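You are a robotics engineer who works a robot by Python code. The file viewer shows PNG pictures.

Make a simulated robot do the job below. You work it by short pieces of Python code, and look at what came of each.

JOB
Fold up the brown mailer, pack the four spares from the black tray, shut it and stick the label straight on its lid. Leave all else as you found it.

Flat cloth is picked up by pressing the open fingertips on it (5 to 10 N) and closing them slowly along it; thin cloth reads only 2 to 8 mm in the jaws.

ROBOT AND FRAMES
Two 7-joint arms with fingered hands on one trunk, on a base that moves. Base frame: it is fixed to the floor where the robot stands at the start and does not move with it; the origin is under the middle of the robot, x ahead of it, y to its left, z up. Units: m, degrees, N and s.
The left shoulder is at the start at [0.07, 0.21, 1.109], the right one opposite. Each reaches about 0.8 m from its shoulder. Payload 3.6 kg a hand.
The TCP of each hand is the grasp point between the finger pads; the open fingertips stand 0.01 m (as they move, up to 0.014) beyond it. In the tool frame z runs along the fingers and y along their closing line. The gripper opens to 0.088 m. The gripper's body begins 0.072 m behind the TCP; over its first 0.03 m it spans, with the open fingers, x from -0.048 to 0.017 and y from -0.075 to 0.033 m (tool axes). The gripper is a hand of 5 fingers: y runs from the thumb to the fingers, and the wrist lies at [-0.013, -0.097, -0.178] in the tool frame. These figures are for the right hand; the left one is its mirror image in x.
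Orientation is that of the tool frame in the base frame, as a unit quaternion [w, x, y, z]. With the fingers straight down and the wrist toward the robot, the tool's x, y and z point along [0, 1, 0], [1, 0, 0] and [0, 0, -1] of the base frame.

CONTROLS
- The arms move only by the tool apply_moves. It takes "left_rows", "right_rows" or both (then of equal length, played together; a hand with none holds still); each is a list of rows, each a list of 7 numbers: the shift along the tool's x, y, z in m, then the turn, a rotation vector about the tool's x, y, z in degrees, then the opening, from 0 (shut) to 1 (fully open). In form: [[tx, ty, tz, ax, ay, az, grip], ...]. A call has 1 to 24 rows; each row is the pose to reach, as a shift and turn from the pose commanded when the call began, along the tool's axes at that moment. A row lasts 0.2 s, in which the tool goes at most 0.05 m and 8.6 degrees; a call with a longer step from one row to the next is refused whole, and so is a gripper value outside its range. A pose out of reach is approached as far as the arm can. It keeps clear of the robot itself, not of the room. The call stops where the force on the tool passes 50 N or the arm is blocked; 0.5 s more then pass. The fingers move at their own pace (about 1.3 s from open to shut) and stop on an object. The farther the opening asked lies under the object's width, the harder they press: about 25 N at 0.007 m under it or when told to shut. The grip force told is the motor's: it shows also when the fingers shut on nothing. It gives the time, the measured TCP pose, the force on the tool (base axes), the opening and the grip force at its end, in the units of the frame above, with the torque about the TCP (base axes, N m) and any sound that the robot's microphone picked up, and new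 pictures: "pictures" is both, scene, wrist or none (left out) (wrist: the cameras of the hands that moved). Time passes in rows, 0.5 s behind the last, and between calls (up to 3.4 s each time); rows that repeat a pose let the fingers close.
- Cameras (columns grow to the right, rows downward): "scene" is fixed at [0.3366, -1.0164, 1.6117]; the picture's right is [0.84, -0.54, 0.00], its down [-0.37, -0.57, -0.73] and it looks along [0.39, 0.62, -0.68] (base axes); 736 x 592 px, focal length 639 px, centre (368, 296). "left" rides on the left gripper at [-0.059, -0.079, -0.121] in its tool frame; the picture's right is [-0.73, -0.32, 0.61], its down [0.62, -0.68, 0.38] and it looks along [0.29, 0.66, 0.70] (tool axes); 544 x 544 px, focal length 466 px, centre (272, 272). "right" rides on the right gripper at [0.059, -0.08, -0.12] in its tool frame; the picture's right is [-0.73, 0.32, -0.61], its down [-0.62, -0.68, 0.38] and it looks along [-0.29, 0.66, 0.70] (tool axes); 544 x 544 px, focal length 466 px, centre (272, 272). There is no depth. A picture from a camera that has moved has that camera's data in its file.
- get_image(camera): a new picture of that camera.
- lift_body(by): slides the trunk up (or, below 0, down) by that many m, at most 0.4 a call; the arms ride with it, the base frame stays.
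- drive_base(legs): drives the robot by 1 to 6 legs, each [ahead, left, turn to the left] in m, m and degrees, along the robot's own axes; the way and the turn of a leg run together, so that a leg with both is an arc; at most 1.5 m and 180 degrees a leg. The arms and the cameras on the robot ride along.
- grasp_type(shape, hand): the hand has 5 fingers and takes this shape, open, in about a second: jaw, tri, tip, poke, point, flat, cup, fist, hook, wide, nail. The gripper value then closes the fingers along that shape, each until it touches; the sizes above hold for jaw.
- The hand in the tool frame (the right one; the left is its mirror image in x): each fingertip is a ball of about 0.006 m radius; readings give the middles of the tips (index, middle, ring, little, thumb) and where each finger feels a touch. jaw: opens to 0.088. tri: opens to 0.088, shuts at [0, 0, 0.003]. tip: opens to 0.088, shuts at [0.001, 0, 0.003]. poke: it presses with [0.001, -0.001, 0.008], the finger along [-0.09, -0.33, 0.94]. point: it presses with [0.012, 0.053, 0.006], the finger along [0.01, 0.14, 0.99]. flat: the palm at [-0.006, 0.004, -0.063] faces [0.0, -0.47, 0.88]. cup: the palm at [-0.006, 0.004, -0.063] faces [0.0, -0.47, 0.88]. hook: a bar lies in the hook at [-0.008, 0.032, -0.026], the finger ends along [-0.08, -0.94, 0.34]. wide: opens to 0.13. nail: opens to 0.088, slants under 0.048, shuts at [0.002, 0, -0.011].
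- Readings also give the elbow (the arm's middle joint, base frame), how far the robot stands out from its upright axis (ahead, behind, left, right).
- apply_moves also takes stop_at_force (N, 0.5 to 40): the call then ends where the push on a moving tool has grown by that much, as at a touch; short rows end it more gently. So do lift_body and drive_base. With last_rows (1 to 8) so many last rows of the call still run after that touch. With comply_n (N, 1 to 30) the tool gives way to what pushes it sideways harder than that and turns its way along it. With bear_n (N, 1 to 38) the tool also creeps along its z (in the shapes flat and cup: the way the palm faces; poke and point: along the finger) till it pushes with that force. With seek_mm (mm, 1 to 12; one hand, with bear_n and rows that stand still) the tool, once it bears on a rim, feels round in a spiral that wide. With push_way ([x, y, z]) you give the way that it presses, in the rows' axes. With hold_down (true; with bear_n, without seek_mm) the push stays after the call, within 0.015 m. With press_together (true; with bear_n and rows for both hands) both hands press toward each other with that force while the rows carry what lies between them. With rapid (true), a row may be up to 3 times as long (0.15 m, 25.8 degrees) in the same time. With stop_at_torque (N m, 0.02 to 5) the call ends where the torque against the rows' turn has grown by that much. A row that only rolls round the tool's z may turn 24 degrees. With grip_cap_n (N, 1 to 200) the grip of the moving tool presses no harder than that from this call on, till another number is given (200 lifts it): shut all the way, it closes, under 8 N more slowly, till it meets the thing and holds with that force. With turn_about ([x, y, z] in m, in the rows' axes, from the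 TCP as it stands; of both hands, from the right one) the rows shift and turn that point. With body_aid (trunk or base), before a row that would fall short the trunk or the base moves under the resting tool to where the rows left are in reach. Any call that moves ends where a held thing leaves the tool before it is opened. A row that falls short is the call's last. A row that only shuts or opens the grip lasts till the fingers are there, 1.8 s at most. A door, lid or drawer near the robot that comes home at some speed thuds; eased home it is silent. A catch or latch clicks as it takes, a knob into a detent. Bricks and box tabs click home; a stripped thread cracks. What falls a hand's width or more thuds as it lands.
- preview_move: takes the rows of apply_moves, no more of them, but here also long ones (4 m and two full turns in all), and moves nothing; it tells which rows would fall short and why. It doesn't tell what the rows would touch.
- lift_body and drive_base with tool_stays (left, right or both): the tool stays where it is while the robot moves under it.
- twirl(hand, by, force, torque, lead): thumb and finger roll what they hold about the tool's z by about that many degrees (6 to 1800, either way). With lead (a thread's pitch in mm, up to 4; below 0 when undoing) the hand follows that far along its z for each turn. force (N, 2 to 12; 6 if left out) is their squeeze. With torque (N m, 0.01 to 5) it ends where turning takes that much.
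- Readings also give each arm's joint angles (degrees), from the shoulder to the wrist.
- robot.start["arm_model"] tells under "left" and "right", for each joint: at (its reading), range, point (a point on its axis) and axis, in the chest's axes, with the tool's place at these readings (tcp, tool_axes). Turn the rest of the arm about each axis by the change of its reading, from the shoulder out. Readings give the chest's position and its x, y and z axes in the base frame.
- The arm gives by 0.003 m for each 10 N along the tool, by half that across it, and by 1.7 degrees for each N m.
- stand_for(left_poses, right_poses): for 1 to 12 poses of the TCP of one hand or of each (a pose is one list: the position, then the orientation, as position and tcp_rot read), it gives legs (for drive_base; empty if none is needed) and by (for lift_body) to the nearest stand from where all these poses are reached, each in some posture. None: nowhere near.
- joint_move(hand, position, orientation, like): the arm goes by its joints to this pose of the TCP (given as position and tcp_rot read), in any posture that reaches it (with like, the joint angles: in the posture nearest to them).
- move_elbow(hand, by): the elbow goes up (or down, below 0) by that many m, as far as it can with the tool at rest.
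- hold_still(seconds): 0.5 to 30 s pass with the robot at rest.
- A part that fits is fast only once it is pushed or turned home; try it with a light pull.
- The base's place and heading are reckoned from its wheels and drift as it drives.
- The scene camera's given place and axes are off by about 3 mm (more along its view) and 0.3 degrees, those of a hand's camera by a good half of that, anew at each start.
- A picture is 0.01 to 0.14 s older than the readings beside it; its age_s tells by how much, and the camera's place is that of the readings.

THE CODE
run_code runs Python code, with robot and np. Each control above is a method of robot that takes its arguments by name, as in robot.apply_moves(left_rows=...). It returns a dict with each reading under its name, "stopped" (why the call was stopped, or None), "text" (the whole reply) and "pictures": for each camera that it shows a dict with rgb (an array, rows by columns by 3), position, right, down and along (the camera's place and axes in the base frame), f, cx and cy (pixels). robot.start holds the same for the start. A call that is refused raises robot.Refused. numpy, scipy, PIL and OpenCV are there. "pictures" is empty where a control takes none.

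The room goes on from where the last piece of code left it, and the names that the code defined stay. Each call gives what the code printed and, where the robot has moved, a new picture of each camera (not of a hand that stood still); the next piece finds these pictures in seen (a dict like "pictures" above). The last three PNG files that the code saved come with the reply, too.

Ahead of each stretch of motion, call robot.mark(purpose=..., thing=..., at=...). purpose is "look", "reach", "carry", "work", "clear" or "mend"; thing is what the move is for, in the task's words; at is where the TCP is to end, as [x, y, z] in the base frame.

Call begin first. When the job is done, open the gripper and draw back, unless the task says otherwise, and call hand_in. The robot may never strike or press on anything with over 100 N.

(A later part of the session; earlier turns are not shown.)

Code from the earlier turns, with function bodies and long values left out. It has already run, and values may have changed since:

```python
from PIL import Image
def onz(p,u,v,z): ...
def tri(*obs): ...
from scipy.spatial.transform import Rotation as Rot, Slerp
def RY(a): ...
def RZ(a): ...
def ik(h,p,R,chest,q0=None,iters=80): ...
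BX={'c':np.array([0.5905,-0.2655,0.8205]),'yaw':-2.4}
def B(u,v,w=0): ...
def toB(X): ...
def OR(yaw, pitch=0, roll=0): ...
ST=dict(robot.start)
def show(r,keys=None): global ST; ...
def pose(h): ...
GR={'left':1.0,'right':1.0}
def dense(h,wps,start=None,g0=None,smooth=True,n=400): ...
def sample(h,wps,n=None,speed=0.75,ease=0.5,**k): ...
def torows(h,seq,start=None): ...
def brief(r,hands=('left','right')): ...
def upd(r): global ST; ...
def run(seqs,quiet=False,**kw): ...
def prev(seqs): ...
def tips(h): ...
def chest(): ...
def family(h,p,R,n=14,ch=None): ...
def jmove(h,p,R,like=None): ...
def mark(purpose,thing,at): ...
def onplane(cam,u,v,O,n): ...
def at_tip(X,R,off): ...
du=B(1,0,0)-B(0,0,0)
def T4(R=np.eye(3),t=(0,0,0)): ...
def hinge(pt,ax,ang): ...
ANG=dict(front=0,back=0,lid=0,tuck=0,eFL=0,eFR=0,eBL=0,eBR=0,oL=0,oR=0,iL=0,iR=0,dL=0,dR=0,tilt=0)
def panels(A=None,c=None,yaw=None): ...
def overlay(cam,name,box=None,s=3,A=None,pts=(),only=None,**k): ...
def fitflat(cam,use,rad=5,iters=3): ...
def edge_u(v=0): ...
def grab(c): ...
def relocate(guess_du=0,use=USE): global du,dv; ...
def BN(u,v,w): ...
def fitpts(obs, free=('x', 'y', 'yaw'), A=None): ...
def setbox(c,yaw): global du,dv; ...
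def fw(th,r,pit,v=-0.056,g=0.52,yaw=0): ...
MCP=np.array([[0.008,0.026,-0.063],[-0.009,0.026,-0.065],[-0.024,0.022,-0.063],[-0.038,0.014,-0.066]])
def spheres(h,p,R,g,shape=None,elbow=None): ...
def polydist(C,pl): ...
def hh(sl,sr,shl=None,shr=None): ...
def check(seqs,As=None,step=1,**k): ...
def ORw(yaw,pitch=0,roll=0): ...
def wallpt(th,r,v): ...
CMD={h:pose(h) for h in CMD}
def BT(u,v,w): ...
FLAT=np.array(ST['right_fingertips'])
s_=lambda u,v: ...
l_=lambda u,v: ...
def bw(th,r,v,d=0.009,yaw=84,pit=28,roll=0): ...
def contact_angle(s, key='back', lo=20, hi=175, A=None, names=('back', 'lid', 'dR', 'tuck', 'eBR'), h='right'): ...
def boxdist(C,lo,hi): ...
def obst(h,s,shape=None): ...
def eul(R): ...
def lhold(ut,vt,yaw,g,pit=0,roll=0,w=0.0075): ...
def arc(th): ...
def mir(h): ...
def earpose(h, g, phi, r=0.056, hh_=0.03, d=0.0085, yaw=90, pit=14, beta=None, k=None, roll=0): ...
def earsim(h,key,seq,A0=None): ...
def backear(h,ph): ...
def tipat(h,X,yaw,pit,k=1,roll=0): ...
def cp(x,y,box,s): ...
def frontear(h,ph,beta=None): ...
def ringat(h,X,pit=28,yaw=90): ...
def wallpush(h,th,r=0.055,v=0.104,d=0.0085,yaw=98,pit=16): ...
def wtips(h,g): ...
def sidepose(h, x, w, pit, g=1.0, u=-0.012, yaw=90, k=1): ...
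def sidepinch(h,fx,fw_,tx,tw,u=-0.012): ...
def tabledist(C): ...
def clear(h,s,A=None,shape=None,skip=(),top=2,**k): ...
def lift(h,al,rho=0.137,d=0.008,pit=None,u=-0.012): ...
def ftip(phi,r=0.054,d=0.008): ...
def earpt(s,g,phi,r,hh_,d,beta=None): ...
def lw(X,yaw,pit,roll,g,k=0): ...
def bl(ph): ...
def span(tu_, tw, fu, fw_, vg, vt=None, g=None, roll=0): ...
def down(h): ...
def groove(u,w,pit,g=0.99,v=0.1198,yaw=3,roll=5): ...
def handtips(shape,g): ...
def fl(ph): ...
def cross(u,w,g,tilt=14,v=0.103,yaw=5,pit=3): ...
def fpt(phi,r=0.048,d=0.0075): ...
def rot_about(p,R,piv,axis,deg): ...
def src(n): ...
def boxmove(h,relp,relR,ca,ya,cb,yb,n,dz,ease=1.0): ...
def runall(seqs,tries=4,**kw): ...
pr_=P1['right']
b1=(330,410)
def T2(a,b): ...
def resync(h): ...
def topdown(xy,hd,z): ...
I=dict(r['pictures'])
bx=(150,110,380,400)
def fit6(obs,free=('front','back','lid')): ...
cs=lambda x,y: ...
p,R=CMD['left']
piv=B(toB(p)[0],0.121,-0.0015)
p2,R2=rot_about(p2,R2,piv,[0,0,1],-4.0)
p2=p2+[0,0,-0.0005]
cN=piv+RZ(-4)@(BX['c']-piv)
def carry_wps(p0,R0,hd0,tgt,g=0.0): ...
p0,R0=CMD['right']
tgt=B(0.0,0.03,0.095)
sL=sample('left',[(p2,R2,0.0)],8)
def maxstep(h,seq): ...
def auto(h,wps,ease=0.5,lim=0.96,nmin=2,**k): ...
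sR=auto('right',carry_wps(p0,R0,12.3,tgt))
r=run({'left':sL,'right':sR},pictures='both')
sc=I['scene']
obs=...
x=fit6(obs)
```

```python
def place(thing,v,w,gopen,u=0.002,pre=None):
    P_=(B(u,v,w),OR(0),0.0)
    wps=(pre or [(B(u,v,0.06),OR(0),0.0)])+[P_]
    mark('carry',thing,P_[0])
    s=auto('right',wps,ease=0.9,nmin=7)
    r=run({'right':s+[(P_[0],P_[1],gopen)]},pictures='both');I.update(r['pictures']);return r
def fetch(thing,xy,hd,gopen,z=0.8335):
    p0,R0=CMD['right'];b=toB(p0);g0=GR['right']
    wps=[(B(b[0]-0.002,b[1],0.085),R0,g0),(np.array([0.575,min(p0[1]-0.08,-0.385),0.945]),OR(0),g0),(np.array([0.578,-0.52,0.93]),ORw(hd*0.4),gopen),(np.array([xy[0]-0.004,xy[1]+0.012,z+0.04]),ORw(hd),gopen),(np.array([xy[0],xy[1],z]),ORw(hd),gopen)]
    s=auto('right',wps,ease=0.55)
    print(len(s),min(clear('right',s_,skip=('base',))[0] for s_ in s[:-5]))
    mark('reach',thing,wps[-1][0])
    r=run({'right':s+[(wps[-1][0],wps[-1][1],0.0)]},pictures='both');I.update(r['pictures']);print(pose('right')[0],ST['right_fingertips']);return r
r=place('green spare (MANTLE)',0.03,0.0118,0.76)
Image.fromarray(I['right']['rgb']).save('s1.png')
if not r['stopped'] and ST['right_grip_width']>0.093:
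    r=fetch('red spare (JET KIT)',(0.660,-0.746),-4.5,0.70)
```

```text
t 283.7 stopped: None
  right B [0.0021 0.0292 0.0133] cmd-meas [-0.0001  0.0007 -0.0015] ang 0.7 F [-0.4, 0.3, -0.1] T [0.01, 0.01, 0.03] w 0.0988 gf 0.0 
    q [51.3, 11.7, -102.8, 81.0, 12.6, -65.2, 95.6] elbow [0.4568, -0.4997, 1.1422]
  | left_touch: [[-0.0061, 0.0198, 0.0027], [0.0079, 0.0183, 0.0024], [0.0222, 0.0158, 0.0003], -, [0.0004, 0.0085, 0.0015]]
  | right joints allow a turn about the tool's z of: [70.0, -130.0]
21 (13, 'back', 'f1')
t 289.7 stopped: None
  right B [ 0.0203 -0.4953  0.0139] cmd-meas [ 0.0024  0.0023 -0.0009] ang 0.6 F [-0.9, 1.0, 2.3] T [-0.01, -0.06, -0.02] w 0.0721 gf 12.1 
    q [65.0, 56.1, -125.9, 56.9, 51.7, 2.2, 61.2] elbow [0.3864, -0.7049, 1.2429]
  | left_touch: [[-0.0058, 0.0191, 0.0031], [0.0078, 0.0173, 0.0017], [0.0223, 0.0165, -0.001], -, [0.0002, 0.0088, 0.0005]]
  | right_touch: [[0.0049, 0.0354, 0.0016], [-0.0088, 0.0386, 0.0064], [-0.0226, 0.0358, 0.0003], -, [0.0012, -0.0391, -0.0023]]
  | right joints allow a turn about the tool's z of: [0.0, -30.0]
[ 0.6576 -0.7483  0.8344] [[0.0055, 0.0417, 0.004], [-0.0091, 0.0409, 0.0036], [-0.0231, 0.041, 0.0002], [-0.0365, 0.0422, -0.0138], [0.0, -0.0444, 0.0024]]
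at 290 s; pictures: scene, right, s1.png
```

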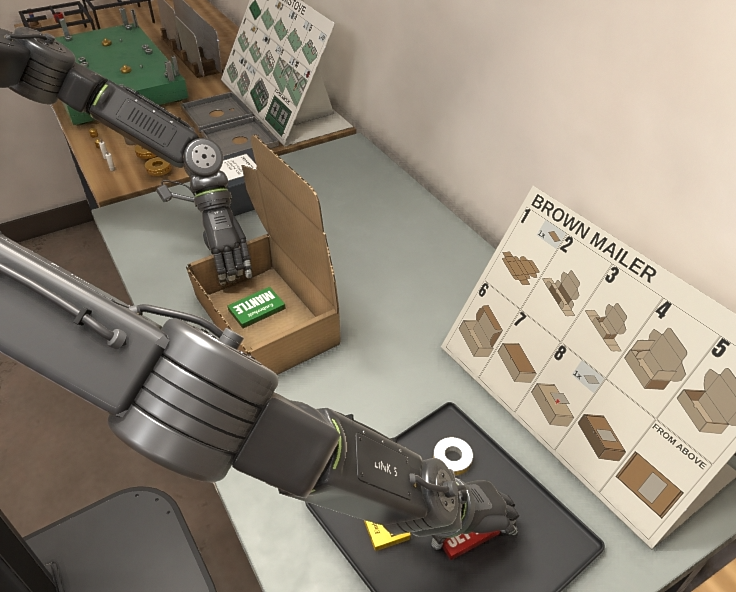

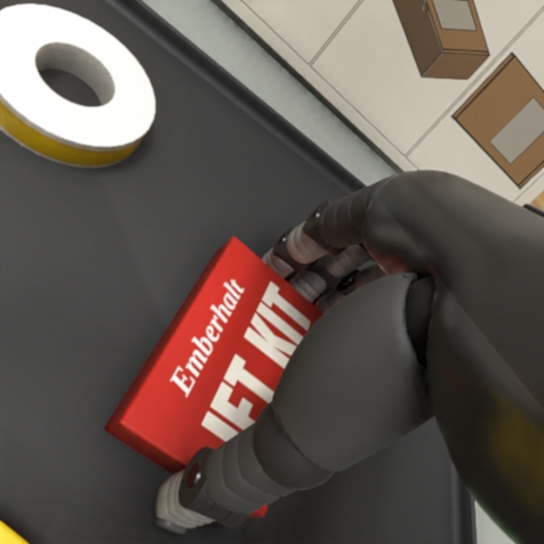

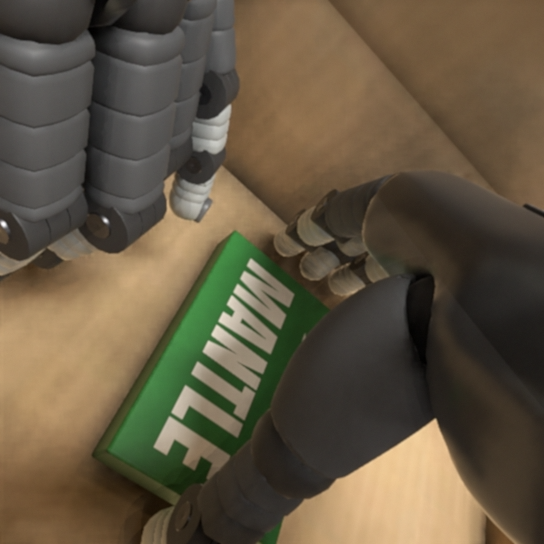

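```python
for z_ in (0.8345,0.836,0.838): print(z_,onz(I['right'],75,73,z_),onz(sc,*cp(556,196,b1,4.5),z_))
print(tri((I['right'],75,73),(pr_,125,257.5)))
print([onz(pr_,a/2,b/2,0.8345).round(4).tolist() for a,b in ((43,724),(130,656),(230,763),(151,833))])
def bring(thing,v,w,gopen,hd0,u=0.002):
    p0,R0=CMD['right']
    pre=[(p0+[0,0,0.035],R0,0.0),(np.array([0.578,max(-0.54,p0[1]+0.1),0.93]),ORw(hd0*0.3+BX['yaw']*0.7),0.0),(np.array([0.578,min(-0.39,B(0,v)[1]-0.07),0.942]),OR(0),0.0),(B(u-0.003,v,0.085),OR(0),0.0),(B(u,v,w+0.012),OR(0),0.0)]
    P_=(B(u,v,w),OR(0),0.0)
    s=auto('right',pre,ease=0.45)+[(B(u,v,w+0.004),OR(0),0.0),P_]
    print(len(s),min(clear('right',(a,b,gopen-0.1),skip=('base',))[0] for a,b,c_ in s[4:-3]))
    mark('carry',thing,P_[0])
    r=run({'right':s+[P_,(P_[0],P_[1],gopen)]},pictures='both');I.update(r['pictures']);return r
r=bring('red spare (JET KIT)',0.03,0.0235,0.69,-4.5)
Image.fromarray(I['right']['rgb']).save('s1.png')
if not r['stopped'] and ST['right_grip_width']>0.083:
    r=fetch('yellow spare (HOSE SEAL)',(0.574,-0.678),-12.4,0.51)
```

```text
0.8345 [ 0.7101 -0.6518  0.8345] [ 0.712  -0.6534  0.8345]
0.836 [ 0.7086 -0.6522  0.836 ] [ 0.7113 -0.6541  0.836 ]
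0.838 [ 0.7065 -0.6528  0.838 ] [ 0.7104 -0.655   0.838 ]
(array([ 0.7084, -0.652 ,  0.8359]), [0.0002, 0.0002])
[[0.5584, -0.6388, 0.8345], [0.6057, -0.6494, 0.8345], [0.59, -0.7172, 0.8345], [0.5441, -0.7046, 0.8345]]
22 (25, 'back', 'f1')
t 295.8 stopped: None
  right B [0.0011 0.0299 0.0243] cmd-meas [ 0.0009  0.0001 -0.0008] ang 0.5 F [0.7, -0.1, 0.5] T [0.01, -0.01, -0.01] w 0.0835 gf 0.0 
    q [53.9, 12.2, -104.8, 83.5, 14.3, -66.1, 97.2] elbow [0.4631, -0.5018, 1.1536]
  | left_mean force: [0.48, -0.55, 3.05]
  | left_touch: [[-0.0063, 0.0187, 0.0024], [0.0071, 0.0178, 0.002], [0.0216, 0.0158, -0.0006], -, [-0.0001, 0.0089, 0.0009]]
  | right_mean force: [0.22, -0.07, 0.71]
  | right joints allow a turn about the tool's z of: [70.0, -130.0]
19 (18, 'back', 'f1')
t 302.0 stopped: None
  right B [-0.0618 -0.4218  0.0137] cmd-meas [ 0.0022  0.0011 -0.0007] ang 0.3 F [-0.2, -0.2, 1.1] T [0.01, -0.05, 0.03] w 0.0416 gf 12.3 
    q [48.7, 70.0, -104.0, 90.3, -0.6, -27.0, 105.3] elbow [0.3129, -0.7424, 1.2484]
  | left_touch: [[-0.0056, 0.0194, 0.0038], [0.0077, 0.0166, 0.0018], [0.0222, 0.0159, -0.0012], -, [0.0002, 0.0094, 0.0007]]
  | right_touch: [[0.0062, 0.0247, 0.0054], [-0.0088, 0.0225, 0.0028], [-0.0229, 0.0221, -0.0006], -, [0.0002, -0.0244, 0.0031]]
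  | right joints allow a turn about the tool's z of: [160.0, -120.0]
[ 0.5718 -0.6791  0.8342] [[0.0054, 0.0267, 0.0028], [-0.0101, 0.0266, 0.003], [-0.0236, 0.0263, -0.0004], [-0.036, 0.0225, -0.0102], [0.0014, -0.029, 0.0033]]
at 302 s; pictures: scene, right, s1.png
```

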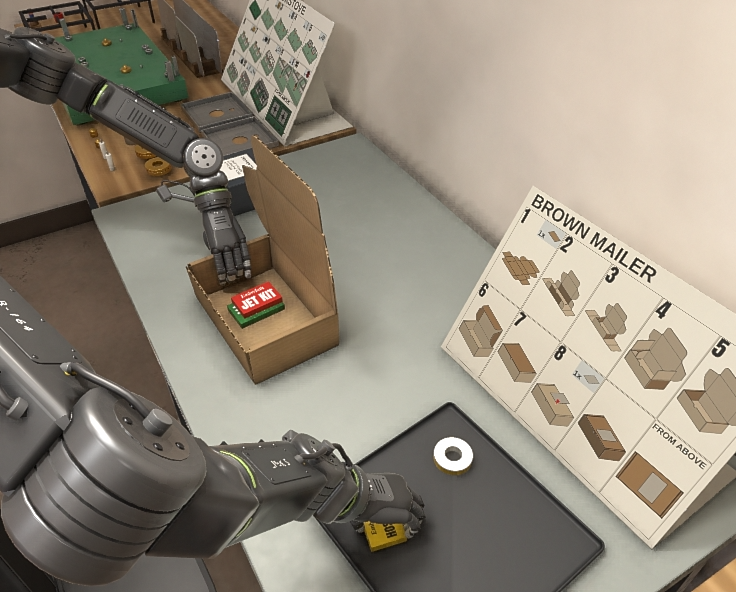

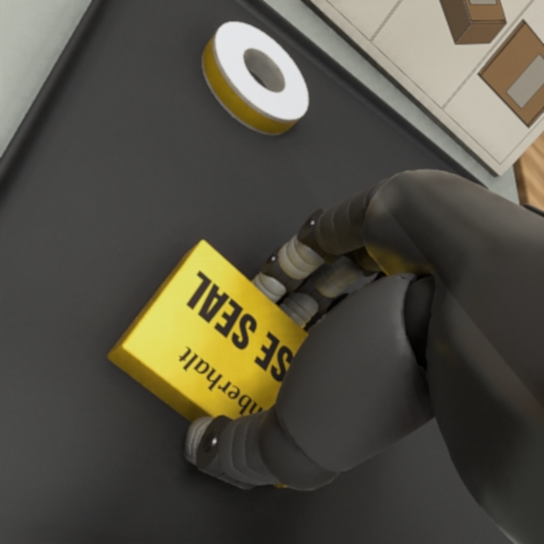

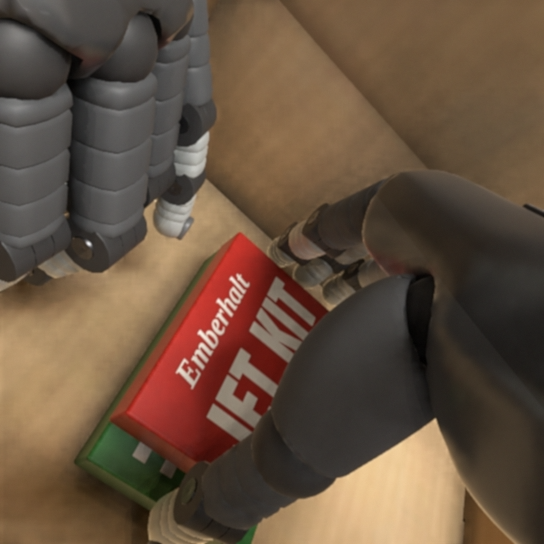

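```python
piv=B(-0.02,0.12,0);setbox(piv+RZ(-1.3)@(BX['c']-piv),BX['yaw']-1.3)
r=bring('yellow spare (HOSE SEAL)',-0.046,0.0118,0.48,-12.4)
Image.fromarray(I['right']['rgb']).save('s1.png')
if not r['stopped'] and ST['right_grip_width']>0.055:
    r=fetch('white tape roll',(0.7095,-0.650),-25,0.54)
```

```text
17 (21, 'iR', 'f3')
t 307.2 stopped: None
  right B [ 0.0024 -0.0461  0.0121] cmd-meas [-0.0004  0.0001 -0.0003] ang 0.4 F [0.6, -0.9, 0.8] T [-0.03, -0.01, 0.02] w 0.0671 gf 0.1 
    q [54.1, 23.9, -106.5, 90.0, 11.2, -61.9, 99.0] elbow [0.4467, -0.5583, 1.1588]
  | left_mean force: [-0.35, -1.18, 2.44]
  | left_touch: [[-0.0056, 0.019, 0.0032], [0.0084, 0.0185, 0.0016], [0.0215, 0.016, -0.0001], -, [-0.0005, 0.0088, 0.0011]]
  | right_mean force: [-0.14, 0.19, 0.95]
  | right_touch: [-, [-0.0071, 0.0432, 0.0094], -, -, -]
  | right joints allow a turn about the tool's z of: [110.0, -150.0]
16 (19, 'iR', 'f3')
t 312.7 stopped: None
  right B [ 0.0875 -0.3982  0.0129] cmd-meas [0.0014 0.0008 0.0001] ang 0.4 F [-0.2, 0.6, 3.3] T [0.02, -0.08, 0.04] w 0.0462 gf 12.4 
    q [58.3, 48.1, -104.4, 64.8, 29.6, -31.9, 91.1] elbow [0.4061, -0.6698, 1.2143]
  | left_touch: [[-0.0057, 0.0187, 0.0033], [0.0077, 0.0176, 0.0019], [0.0218, 0.0162, 0.0], -, [0.0007, 0.009, 0.0009]]
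  | right_touch: [[0.0062, 0.027, 0.0045], [-0.0073, 0.0256, 0.0038], -, -, [-0.0005, -0.0259, 0.0029]]
  | right joints allow a turn about the tool's z of: [70.0, -60.0]
[ 0.7081 -0.6508  0.8334] [[0.0051, 0.0287, 0.0033], [-0.0088, 0.0292, 0.0026], [-0.0226, 0.024, 0.0011], [-0.0361, 0.0263, -0.0103], [-0.0002, -0.0304, 0.003]]
at 313 s; pictures: scene, right, s1.png
```

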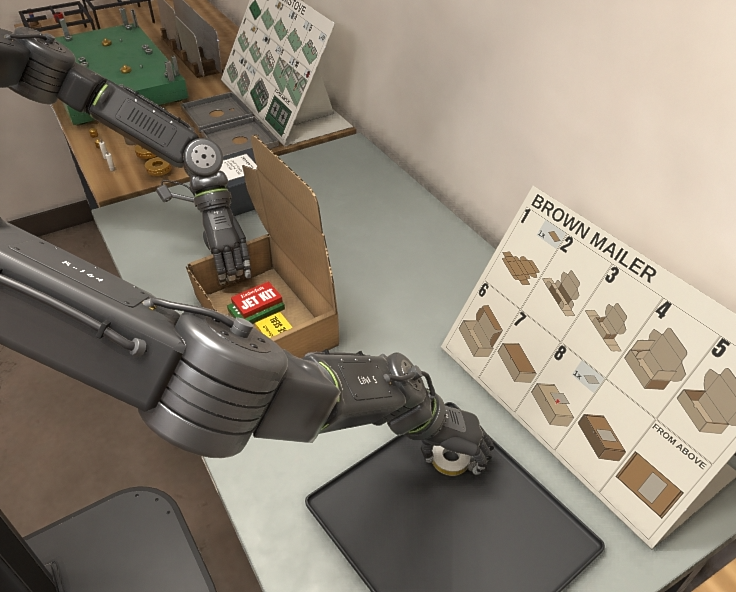

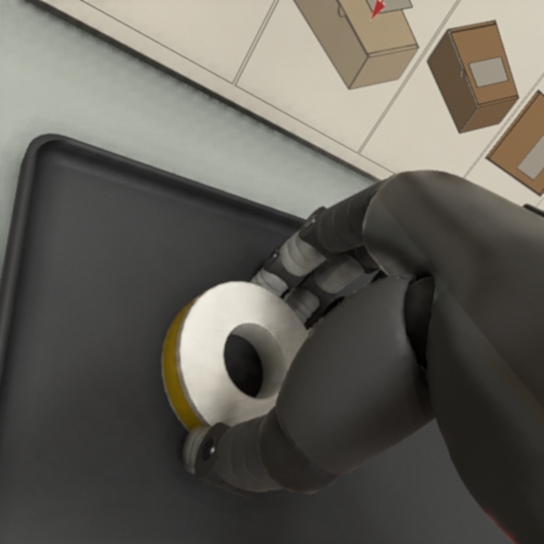

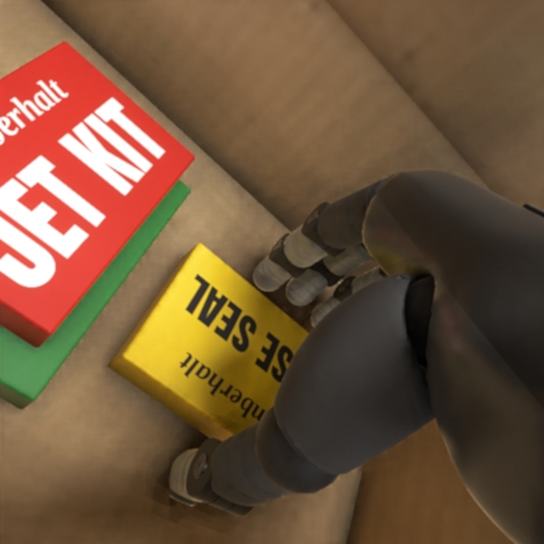

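```python
r=bring('white tape roll',-0.045,0.0228,0.52,-25)
I['left']=grab('left')
overlay(I['scene'],'o1.png',bx,3.7);overlay(I['left'],'o3.png',None,2)
print(FLAT,MCP)
```

```text
18 (23, 'iR', 'f3')
t 317.7 stopped: None
  right B [ 0.0022 -0.0466  0.0226] cmd-meas [-0.0003  0.0016  0.0002] ang 0.5 F [0.3, 0.1, 0.8] T [-0.03, -0.01, -0.02] w 0.0683 gf 0.1 
    q [54.9, 24.6, -106.0, 92.2, 12.1, -63.1, 98.4] elbow [0.4532, -0.5676, 1.1679]
  | left_mean force: [0.07, -0.38, 2.73]
  | left_touch: [[-0.0063, 0.0191, 0.0023], [0.0085, 0.0182, 0.0017], [0.0223, 0.0162, -0.0004], -, [0.0002, 0.0094, 0.0011]]
  | right_mean force: [0.15, -0.01, 0.71]
  | right joints allow a turn about the tool's z of: [110.0, -160.0]
[[ 0.0098  0.081  -0.0204]
 [-0.0087  0.0895 -0.0174]
 [-0.0269  0.0824 -0.02  ]
 [-0.0453  0.0633 -0.0292]
 [ 0.0342  0.0469 -0.0397]] [[ 0.008  0.026 -0.063]
 [-0.009  0.026 -0.065]
 [-0.024  0.022 -0.063]
 [-0.038  0.014 -0.066]]
at 318 s; pictures: scene, right, o1.png, o3.png
```

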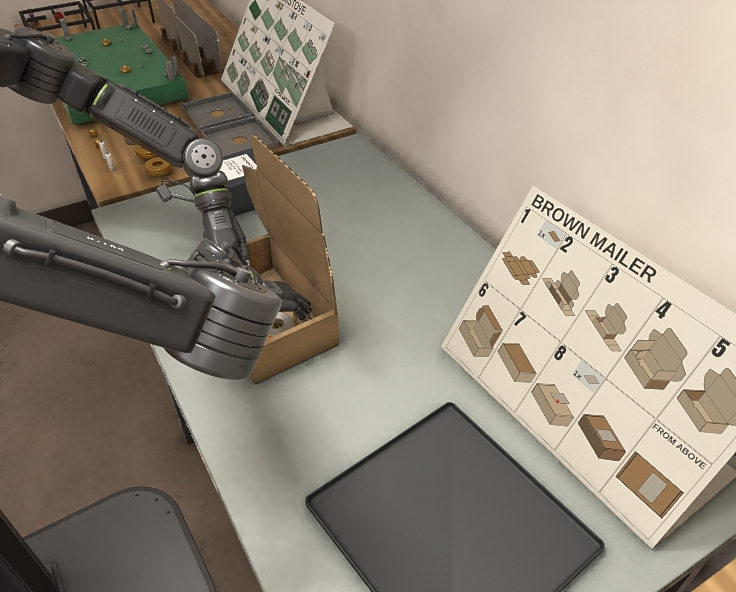

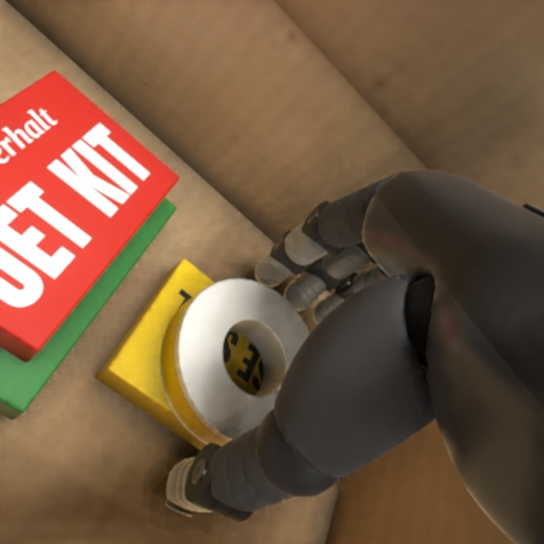

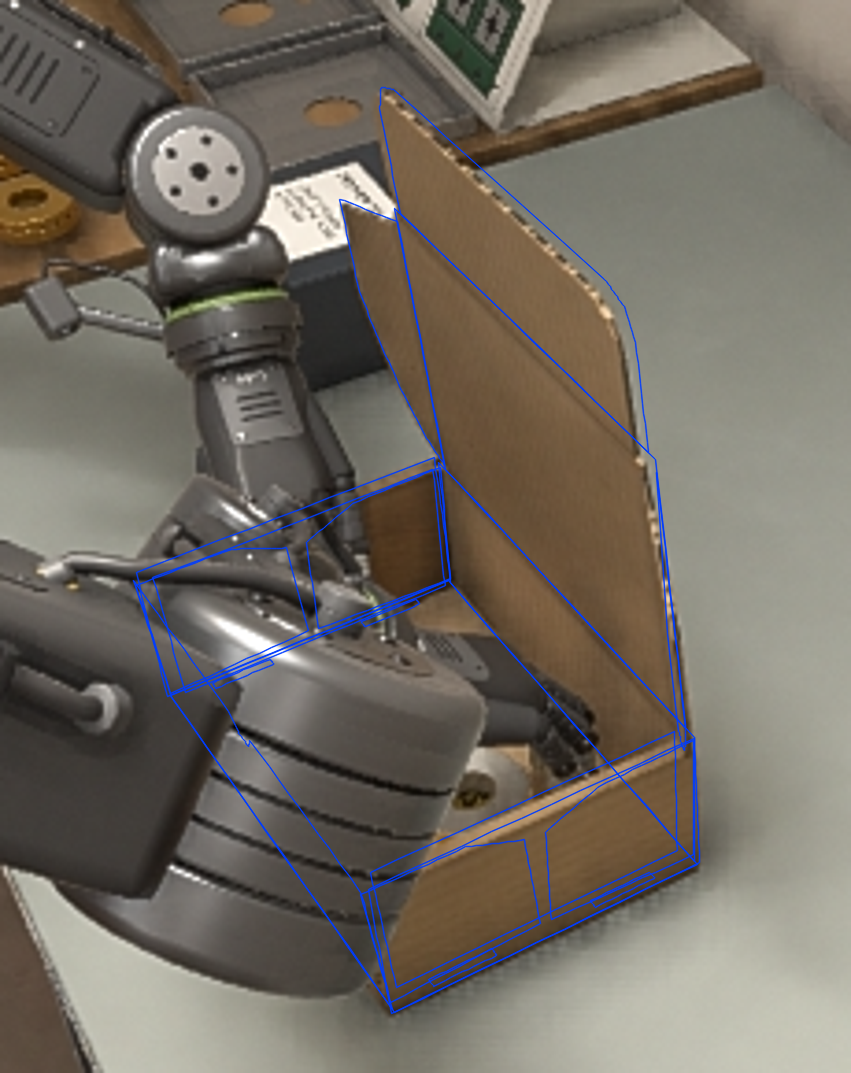

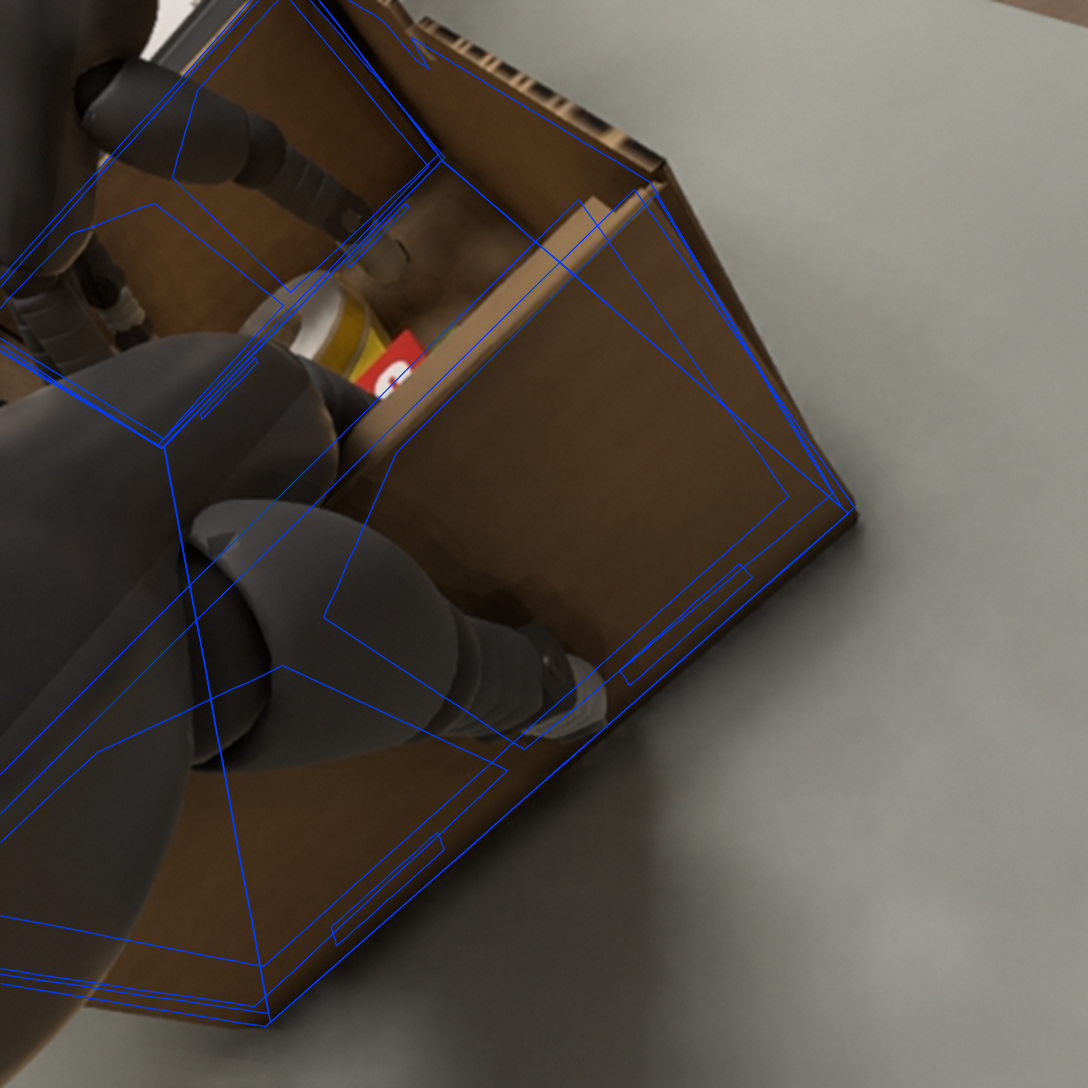

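```python
ANG.update(lid=6,back=88,front=86)
HL=np.array([0.079,0.077])
def knee(al): a=np.radians(al);return HL+0.1505*np.array([-np.cos(a),np.sin(a)])
def ttip(al,ps,r=0.071): a=np.radians(al-ps);return knee(al)+r*np.array([-np.cos(a),np.sin(a)])
APX=np.array([-0.012,-0.002,-0.0655])
def apex(u,w,pit,g,v=-0.03,yaw=0):
    R=OR(yaw,pit);return (at_tip(B(u,v,w),R,APX),R,g)
def LA(al,ps): return dict(lid=180-al-ANG['back'],tuck=ps)
T=[(86,0,20,.8),(85,18,35,.8),(89,45,35,.9),(96,75,42,1),(103,100,52,1),(108,120,60,1)]
p0,R0=CMD['right'];b=toB(p0)
t0=ttip(86,0)
appr=[(B(b[0]-0.008,b[1],0.09),OR(0,3),0.52),apex(-0.035,0.26,22,0.7),apex(-0.015,0.325,33,0.85),apex(0.035,0.335,30,0.85),apex(t0[0],t0[1]+0.012,21,0.8)]
sA=auto('right',appr,ease=0.5);print(len(sA))
q=ST['right_joint angles'];cl=(*CMD['left'],0.1)
for s in sA:
    q,e,m=ik('right',s[0],s[1],chest(),q,40);print(toB(s[0]).round(3),clear('right',s,LA(86,0)),np.round(q),round(m),hh(cl,s)[0])
for al,ps,pit,g in T:
    s=apex(*ttip(al,ps),pit,g);q,e,m=ik('right',s[0],s[1],chest(),q,40);print(al,ps,ttip(al,ps).round(3),clear('right',s,LA(al,ps),top=3),np.round(q),round(m),hh(cl,s))
prev({'right':sA[1::2]+[apex(*ttip(al,ps),pit,g) for al,ps,pit,g in T]})
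```

```text
11
[-0.001 -0.045  0.043] [(21, 'iR', 'f3'), (27, 'eBR', 'f3')] [ 21.  22. -60.  96.  -3. -69.  62.] 12 111
[-0.005 -0.045  0.071] [(24, 'iR', 'f3'), (29, 'front', 'th')] [ 13.  17. -48. 102.  -8. -72.  51.] 9 128
[-0.007 -0.044  0.104] [(33, 'front', 'th'), (34, 'lid', 'f0')] [  6.  12. -40. 109. -14. -73.  42.] 8 133
[-0.008 -0.034  0.141] [(30, 'lid', 'f1'), (51, 'dR', 'f3')] [  1.   6. -36. 115. -22. -72.  35.] 9 135
[-0.009 -0.021  0.179] [(25, 'lid', 'f1'), (34, 'tuck', 'f3')] [ -2.   2. -36. 120. -29. -70.  33.] 11 138
[-0.006 -0.018  0.22 ] [(17, 'tuck', 'f1'), (22, 'lid', 'f1')] [ -3.   0. -37. 124. -34. -69.  31.] 12 156
[ 0.011 -0.018  0.261] [(-5, 'tuck', 'f1'), (58, 'lid', 'f1')] [  1.  -1. -37. 126. -35. -68.  30.] 13 179
[ 0.04  -0.018  0.276] [(18, 'tuck', 'f1'), (78, 'lid', 'th')] [  7.  -0. -36. 123. -32. -69.  30.] 12 186
[ 0.072 -0.018  0.279] [(33, 'tuck', 'f3'), (51, 'lid', 'th')] [ 14.  -0. -35. 117. -27. -72.  31.] 9 186
[ 0.085 -0.018  0.267] [(19, 'tuck', 'th'), (36, 'lid', 'th')] [ 18.   0. -34. 113. -22. -75.  32.] 6 180
[ 0.089 -0.018  0.25 ] [(8, 'tuck', 'palm'), (27, 'lid', 'th')] [ 20.   2. -35. 109. -19. -76.  34.] 5 172
86 0 [0.064 0.298] [(-4, 'tuck', 'palm'), (27, 'lid', 'th'), (88, 'dR', 'f3')] [ 20.   3. -36. 108. -18. -76.  35.] 5 (166, 'wrist', 'cam')
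85 18 [0.038 0.292] [(-4, 'tuck', 'palm'), (32, 'lid', 'th'), (87, 'dR', 'f3')] [ 11.   5. -38. 112. -34. -60.  42.] 21 (158, 'wrist', 'cam')
89 45 [0.025 0.277] [(-4, 'tuck', 'palm'), (43, 'lid', 'f2'), (76, 'dR', 'f3')] [  8.   5. -39. 112. -37. -58.  44.] 23 (149, 'f1', 'th')
96 75 [0.028 0.252] [(-4, 'tuck', 'palm'), (29, 'lid', 'f0'), (67, 'dR', 'f3')] [  7.   8. -41. 106. -48. -50.  57.] 31 (134, 'f1', 'th')
103 100 [0.042 0.227] [(-4, 'tuck', 'palm'), (20, 'lid', 'f0'), (61, 'dR', 'f3')] [ 10.   9. -44.  95. -69. -44.  81.] 32 (103, 'palm', 'cam')
108 120 [0.056 0.205] [(-4, 'tuck', 'palm'), (11, 'lid', 'f0'), (35, 'back', 'th')] [ 16.  11. -52.  83. -85. -48. 103.] 33 (71, 'f0', 'cam')
right hand would fall short: row 3, 8, 9, 10, 11 (row 3: joint 3, 6 at its end (1 is at the shoulder); short by 0.009 m and 2.0 degrees; another posture of the arm reaches the last pose; with body_aid the robot looks for a place from which the rows are in reach)
right fingertips at the last pose, as now bent (base frame): [[0.748, -0.266, 1.028], [0.747, -0.281, 1.028], [0.745, -0.294, 1.03], [0.734, -0.306, 1.035], [0.705, -0.272, 0.959]]
at 318 s; pictures: scene
```

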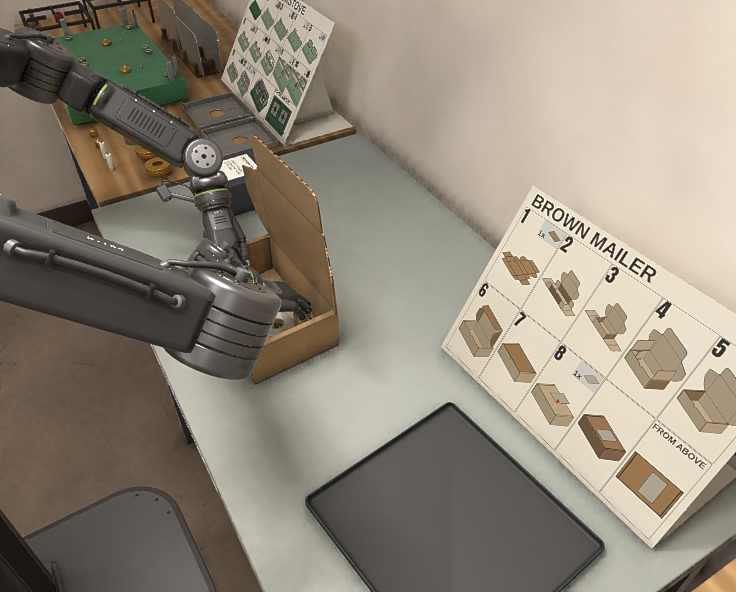

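```python
def prevq(seqs):
    n=max(len(s) for s in seqs.values())
    seqs={h:list(s)+[s[-1]]*(n-len(s)) for h,s in seqs.items()}
    idx=np.unique(np.round(np.linspace(0,n-1,min(n,24))).astype(int))
    r=robot.preview_move(**{h+'_rows':torows(h,[s[i] for i in idx]) for h,s in seqs.items()})
    return '\n'.join(l for l in r['text'].split('\n') if 'fingertips' not in l)
for v_,yw in ((-0.05,0),(-0.05,8),(-0.03,8)):
    T=[(86,0,36,.7),(85,18,42,.7),(89,45,42,.85),(96,75,46,1),(103,100,54,1),(108,120,60,1)]
    appr=[(B(b[0]-0.010,b[1],0.065),OR(0,9),0.52),apex(-0.062,0.19,26,0.6,-0.06,yw/2),apex(-0.055,0.30,42,0.75,v_,yw),apex(0.02,0.335,44,0.75,v_,yw),apex(t0[0],t0[1]+0.012,37,0.7,v_,yw)]
    sA=auto('right',appr,ease=0.5)
    print(v_,yw,len(sA),[clear('right',s,LA(86,0),top=1)[0] for s in sA])
    print(prevq({'right':sA+[apex(*ttip(al,ps),pit,g,v_,yw) for al,ps,pit,g in T]}))
```

```text
-0.05 0 12 [(21, 'iR', 'f3'), (24, 'front', 'th'), (16, 'front', 'th'), (14, 'front', 'th'), (35, 'front', 'th'), (46, 'lid', 'f1'), (34, 'tuck', 'f1'), (19, 'tuck', 'f1'), (14, 'tuck', 'f1'), (33, 'tuck', 'th'), (11, 'tuck', 'th'), (-3, 'lid', 'th')]
every row is in reach
-0.05 8 12 [(21, 'iR', 'f3'), (24, 'front', 'th'), (16, 'front', 'th'), (13, 'front', 'th'), (34, 'front', 'th'), (47, 'lid', 'f1'), (35, 'tuck', 'f2'), (21, 'tuck', 'f2'), (13, 'tuck', 'f1'), (35, 'tuck', 'th'), (13, 'tuck', 'th'), (-1, 'lid', 'th')]
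every row is in reach
-0.03 8 13 [(21, 'iR', 'f3'), (24, 'iR', 'f3'), (18, 'front', 'th'), (12, 'front', 'th'), (24, 'front', 'th'), (52, 'lid', 'f1'), (42, 'tuck', 'f1'), (31, 'tuck', 'f2'), (14, 'tuck', 'f1'), (19, 'tuck', 'f0'), (31, 'tuck', 'th'), (12, 'tuck', 'th'), (-1, 'lid', 'th')]
every row is in reach
at 318 s; pictures: scene
```

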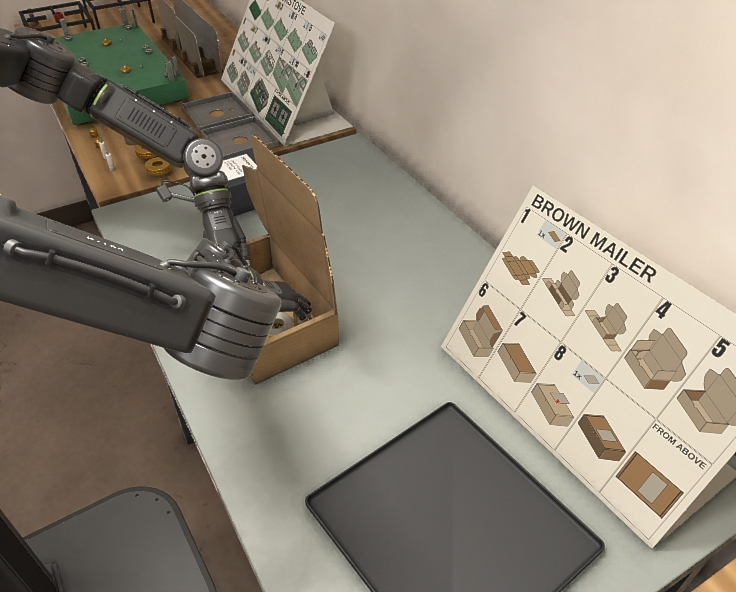

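```python
v_,yw=-0.035,5
appr=[(B(b[0]-0.010,b[1],0.065),OR(0,9),0.52),apex(-0.060,0.19,26,0.6,-0.055,yw/2),apex(-0.055,0.30,42,0.75,v_,yw),apex(0.018,0.333,44,0.75,v_,yw),apex(t0[0]-0.004,t0[1]+0.012,36,0.72,v_,yw)]
TP=[apex(*ttip(al,ps),pit,g,v_,yw) for al,ps,pit,g in T]
sA=auto('right',appr,ease=0.6,nmin=15)
mark('reach','tuck flap of the mailer',sA[-1][0])
r=run({'right':sA},pictures='none')
if not r['stopped'] and np.linalg.norm(pose('right')[0]-sA[-1][0])<0.006:
    w_=apex(t0[0]-0.008,t0[1]+0.002,37,0.7,v_,yw)
    mark('work','tuck flap of the mailer',TP[2][0])
    r=runall({'right':sample('right',[w_,TP[1],TP[2]],7,ease=0.3)},pictures='both')
    I.update(r['pictures']);I['left']=grab('left')
    overlay(I['scene'],'o1.png',bx,3.7,A=LA(89,45));overlay(I['right'],'o2.png',None,2,A=LA(89,45))
```

```text
t 321.3 stopped: None
  right B [ 0.0999 -0.0211  0.2586] cmd-meas [-0.0015  0.0015 -0.0005] ang 0.4 F [-0.5, 0.5, 0.2] T [-0.02, 0.01, 0.01] w 0.0924 gf 0.0 
    q [28.4, 19.6, -52.7, 111.4, -22.4, -65.6, 57.0] elbow [0.3747, -0.542, 1.0855]
  | left_touch: [[-0.0042, 0.0189, 0.003], [0.0088, 0.0185, 0.002], [0.0218, 0.0167, -0.0014], -, [0.0015, 0.0091, 0.0011]]
  | right joints allow a turn about the tool's z of: [40.0, -290.0]
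t 323.2 stopped: None
  right B [ 0.0674 -0.0201  0.2377] cmd-meas [ 0.002   0.001  -0.0082] ang 1.2 F [-1.7, -0.4, 18.1] T [-0.66, 0.26, -0.16] w 0.1105 gf 0.0 
    q [21.5, 21.5, -55.6, 113.2, -36.2, -61.6, 63.8] elbow [0.3398, -0.5547, 1.0729]
  | left_touch: [[-0.0049, 0.0196, 0.0032], [0.0092, 0.0165, 0.0019], [0.0216, 0.0158, -0.0009], -, [0.0014, 0.0093, 0.0002]]
  | right_touch: [[0.0084, 0.0236, -0.0575], -, -, [-0.0402, 0.0191, -0.0607], -]
  | right joints allow a turn about the tool's z of: [50.0, -110.0]
at 323 s; pictures: scene, right, o1.png, o2.png
```

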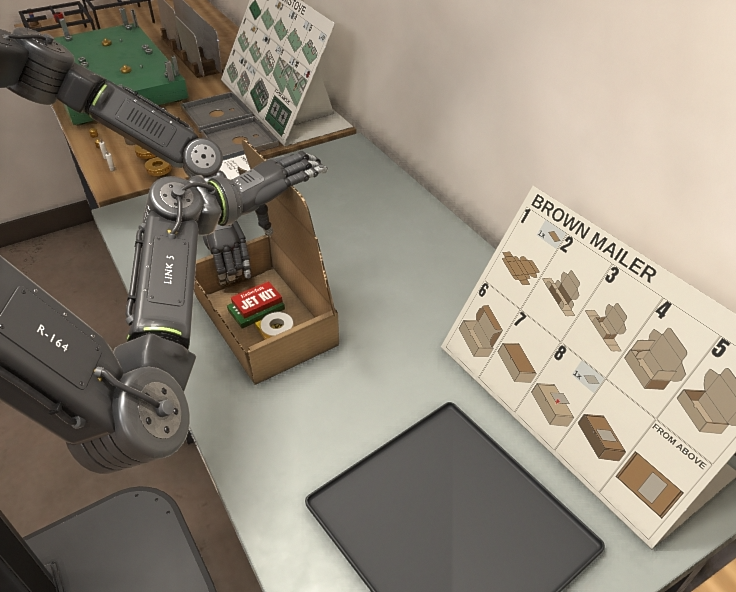

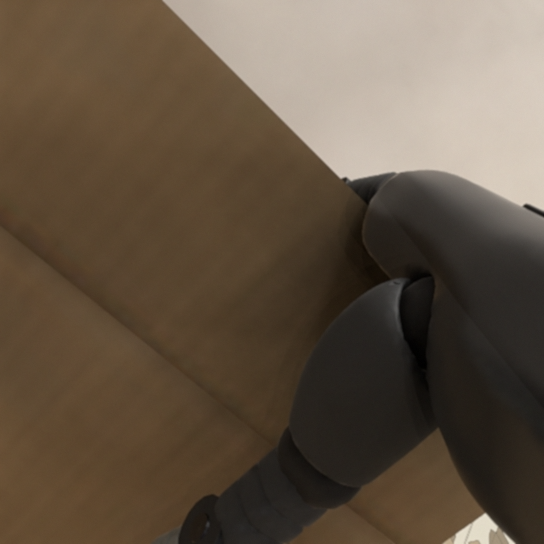

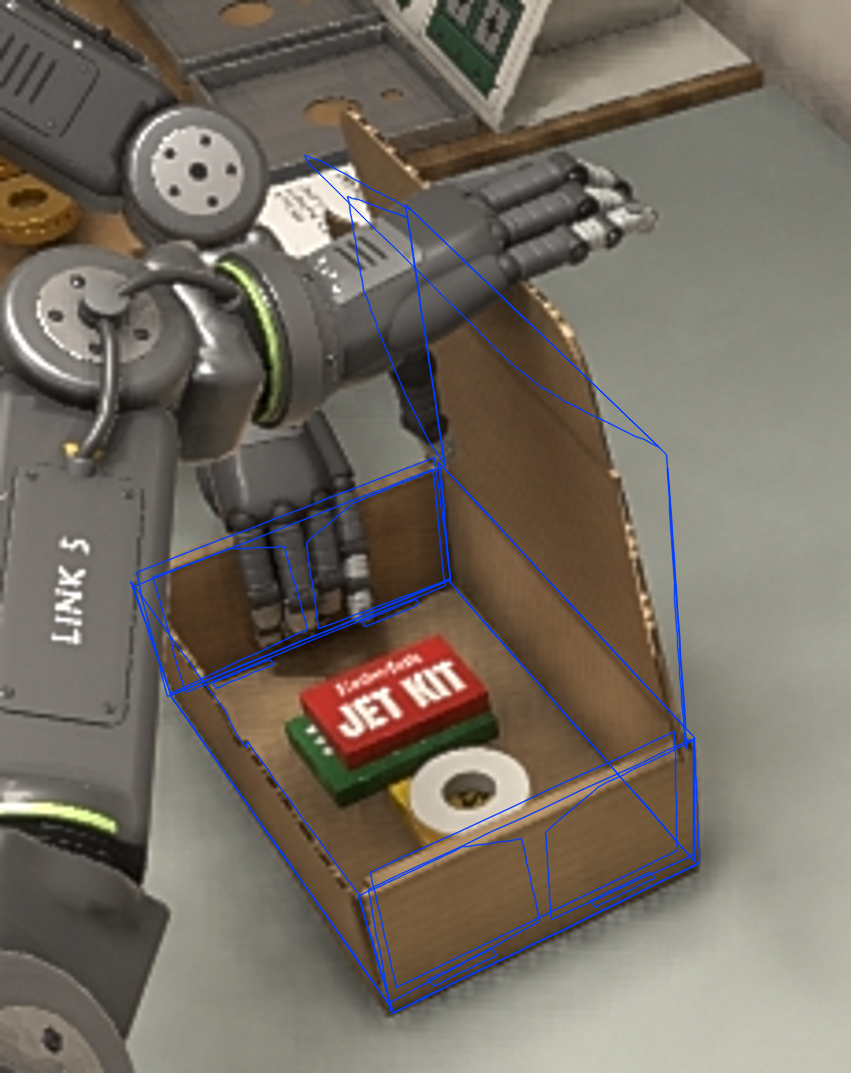

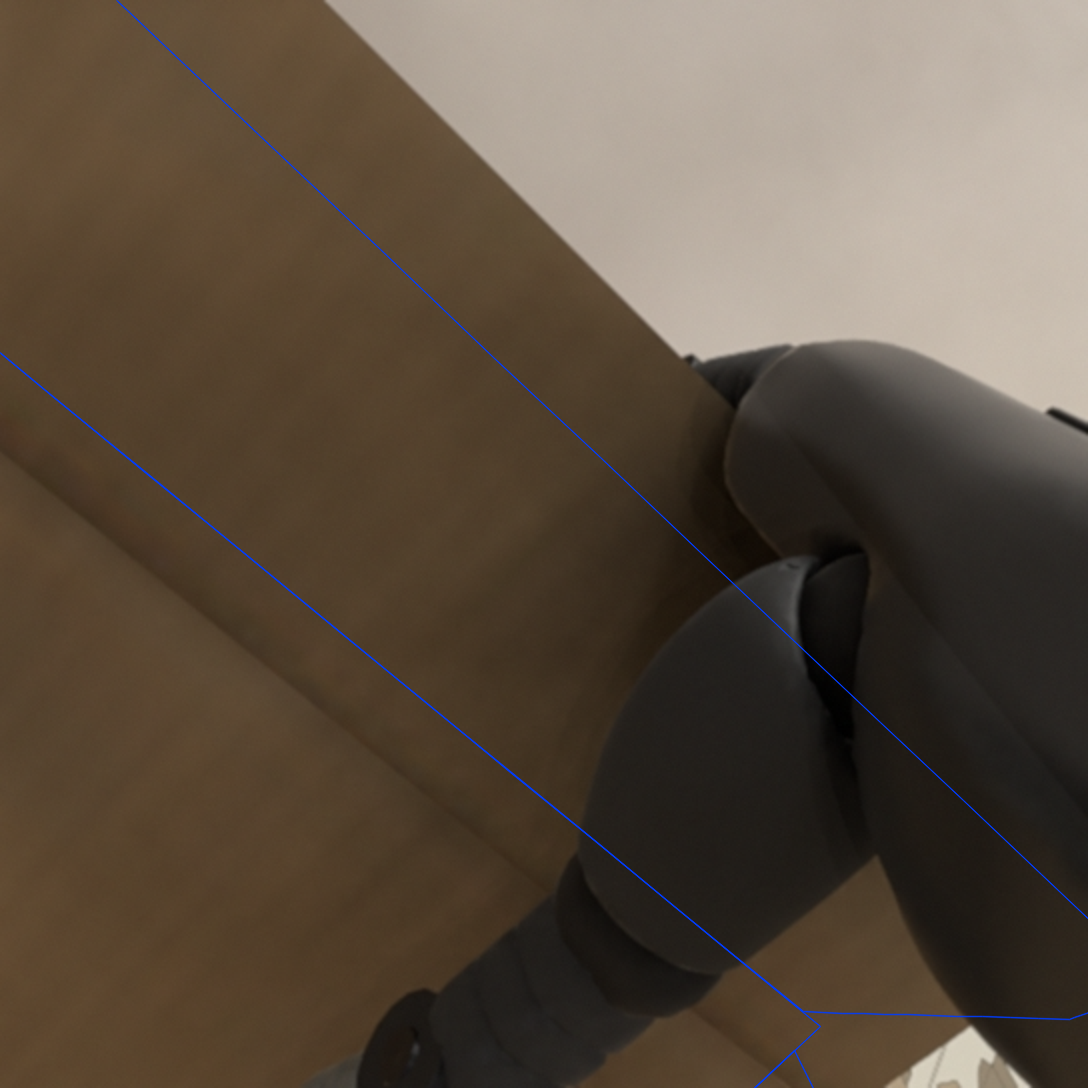

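```python
APX=np.array([-0.012,0.021,-0.059])
p,R=pose('right');print(toB(p+R@APX),toB(CMD['right'][0]+CMD['right'][1]@APX))
W=[apex(0.044,0.289,50,0.55,v_,yw),apex(0.042,0.287,55,0.45,v_,yw),apex(0.037,0.277,55,0.5,v_,yw)]
mark('work','tuck flap of the mailer',W[-1][0])
r=runall({'right':sample('right',W,7,ease=0.3)},pictures='both')
I.update(r['pictures']);I['left']=grab('left')
overlay(I['scene'],'o1.png',bx,3.7,A=LA(92,45));overlay(I['right'],'o2.png',None,2,A=LA(92,45))
```

```text
[ 0.0452 -0.033   0.2961] [ 0.0467 -0.0331  0.2874]
t 325.4 stopped: None
  right B [ 0.072  -0.0207  0.2292] cmd-meas [ 0.0001  0.0008 -0.0032] ang 0.9 F [-2.2, 1.1, 6.3] T [-0.42, 0.14, -0.13] w 0.0993 gf 5.0 
    q [16.3, 21.0, -55.8, 106.6, -60.3, -52.0, 80.6] elbow [0.3188, -0.5484, 1.0608]
  | left_touch: [[-0.0044, 0.0189, 0.0031], [0.0084, 0.0181, 0.0025], [0.0211, 0.0159, -0.0001], -, [-0.0002, 0.0095, 0.0004]]
  | right_touch: [-, -, -, [-0.0396, 0.0186, -0.0594], -]
  | right joints allow a turn about the tool's z of: [60.0, -140.0]
at 326 s; pictures: scene, right, o1.png, o2.png
```

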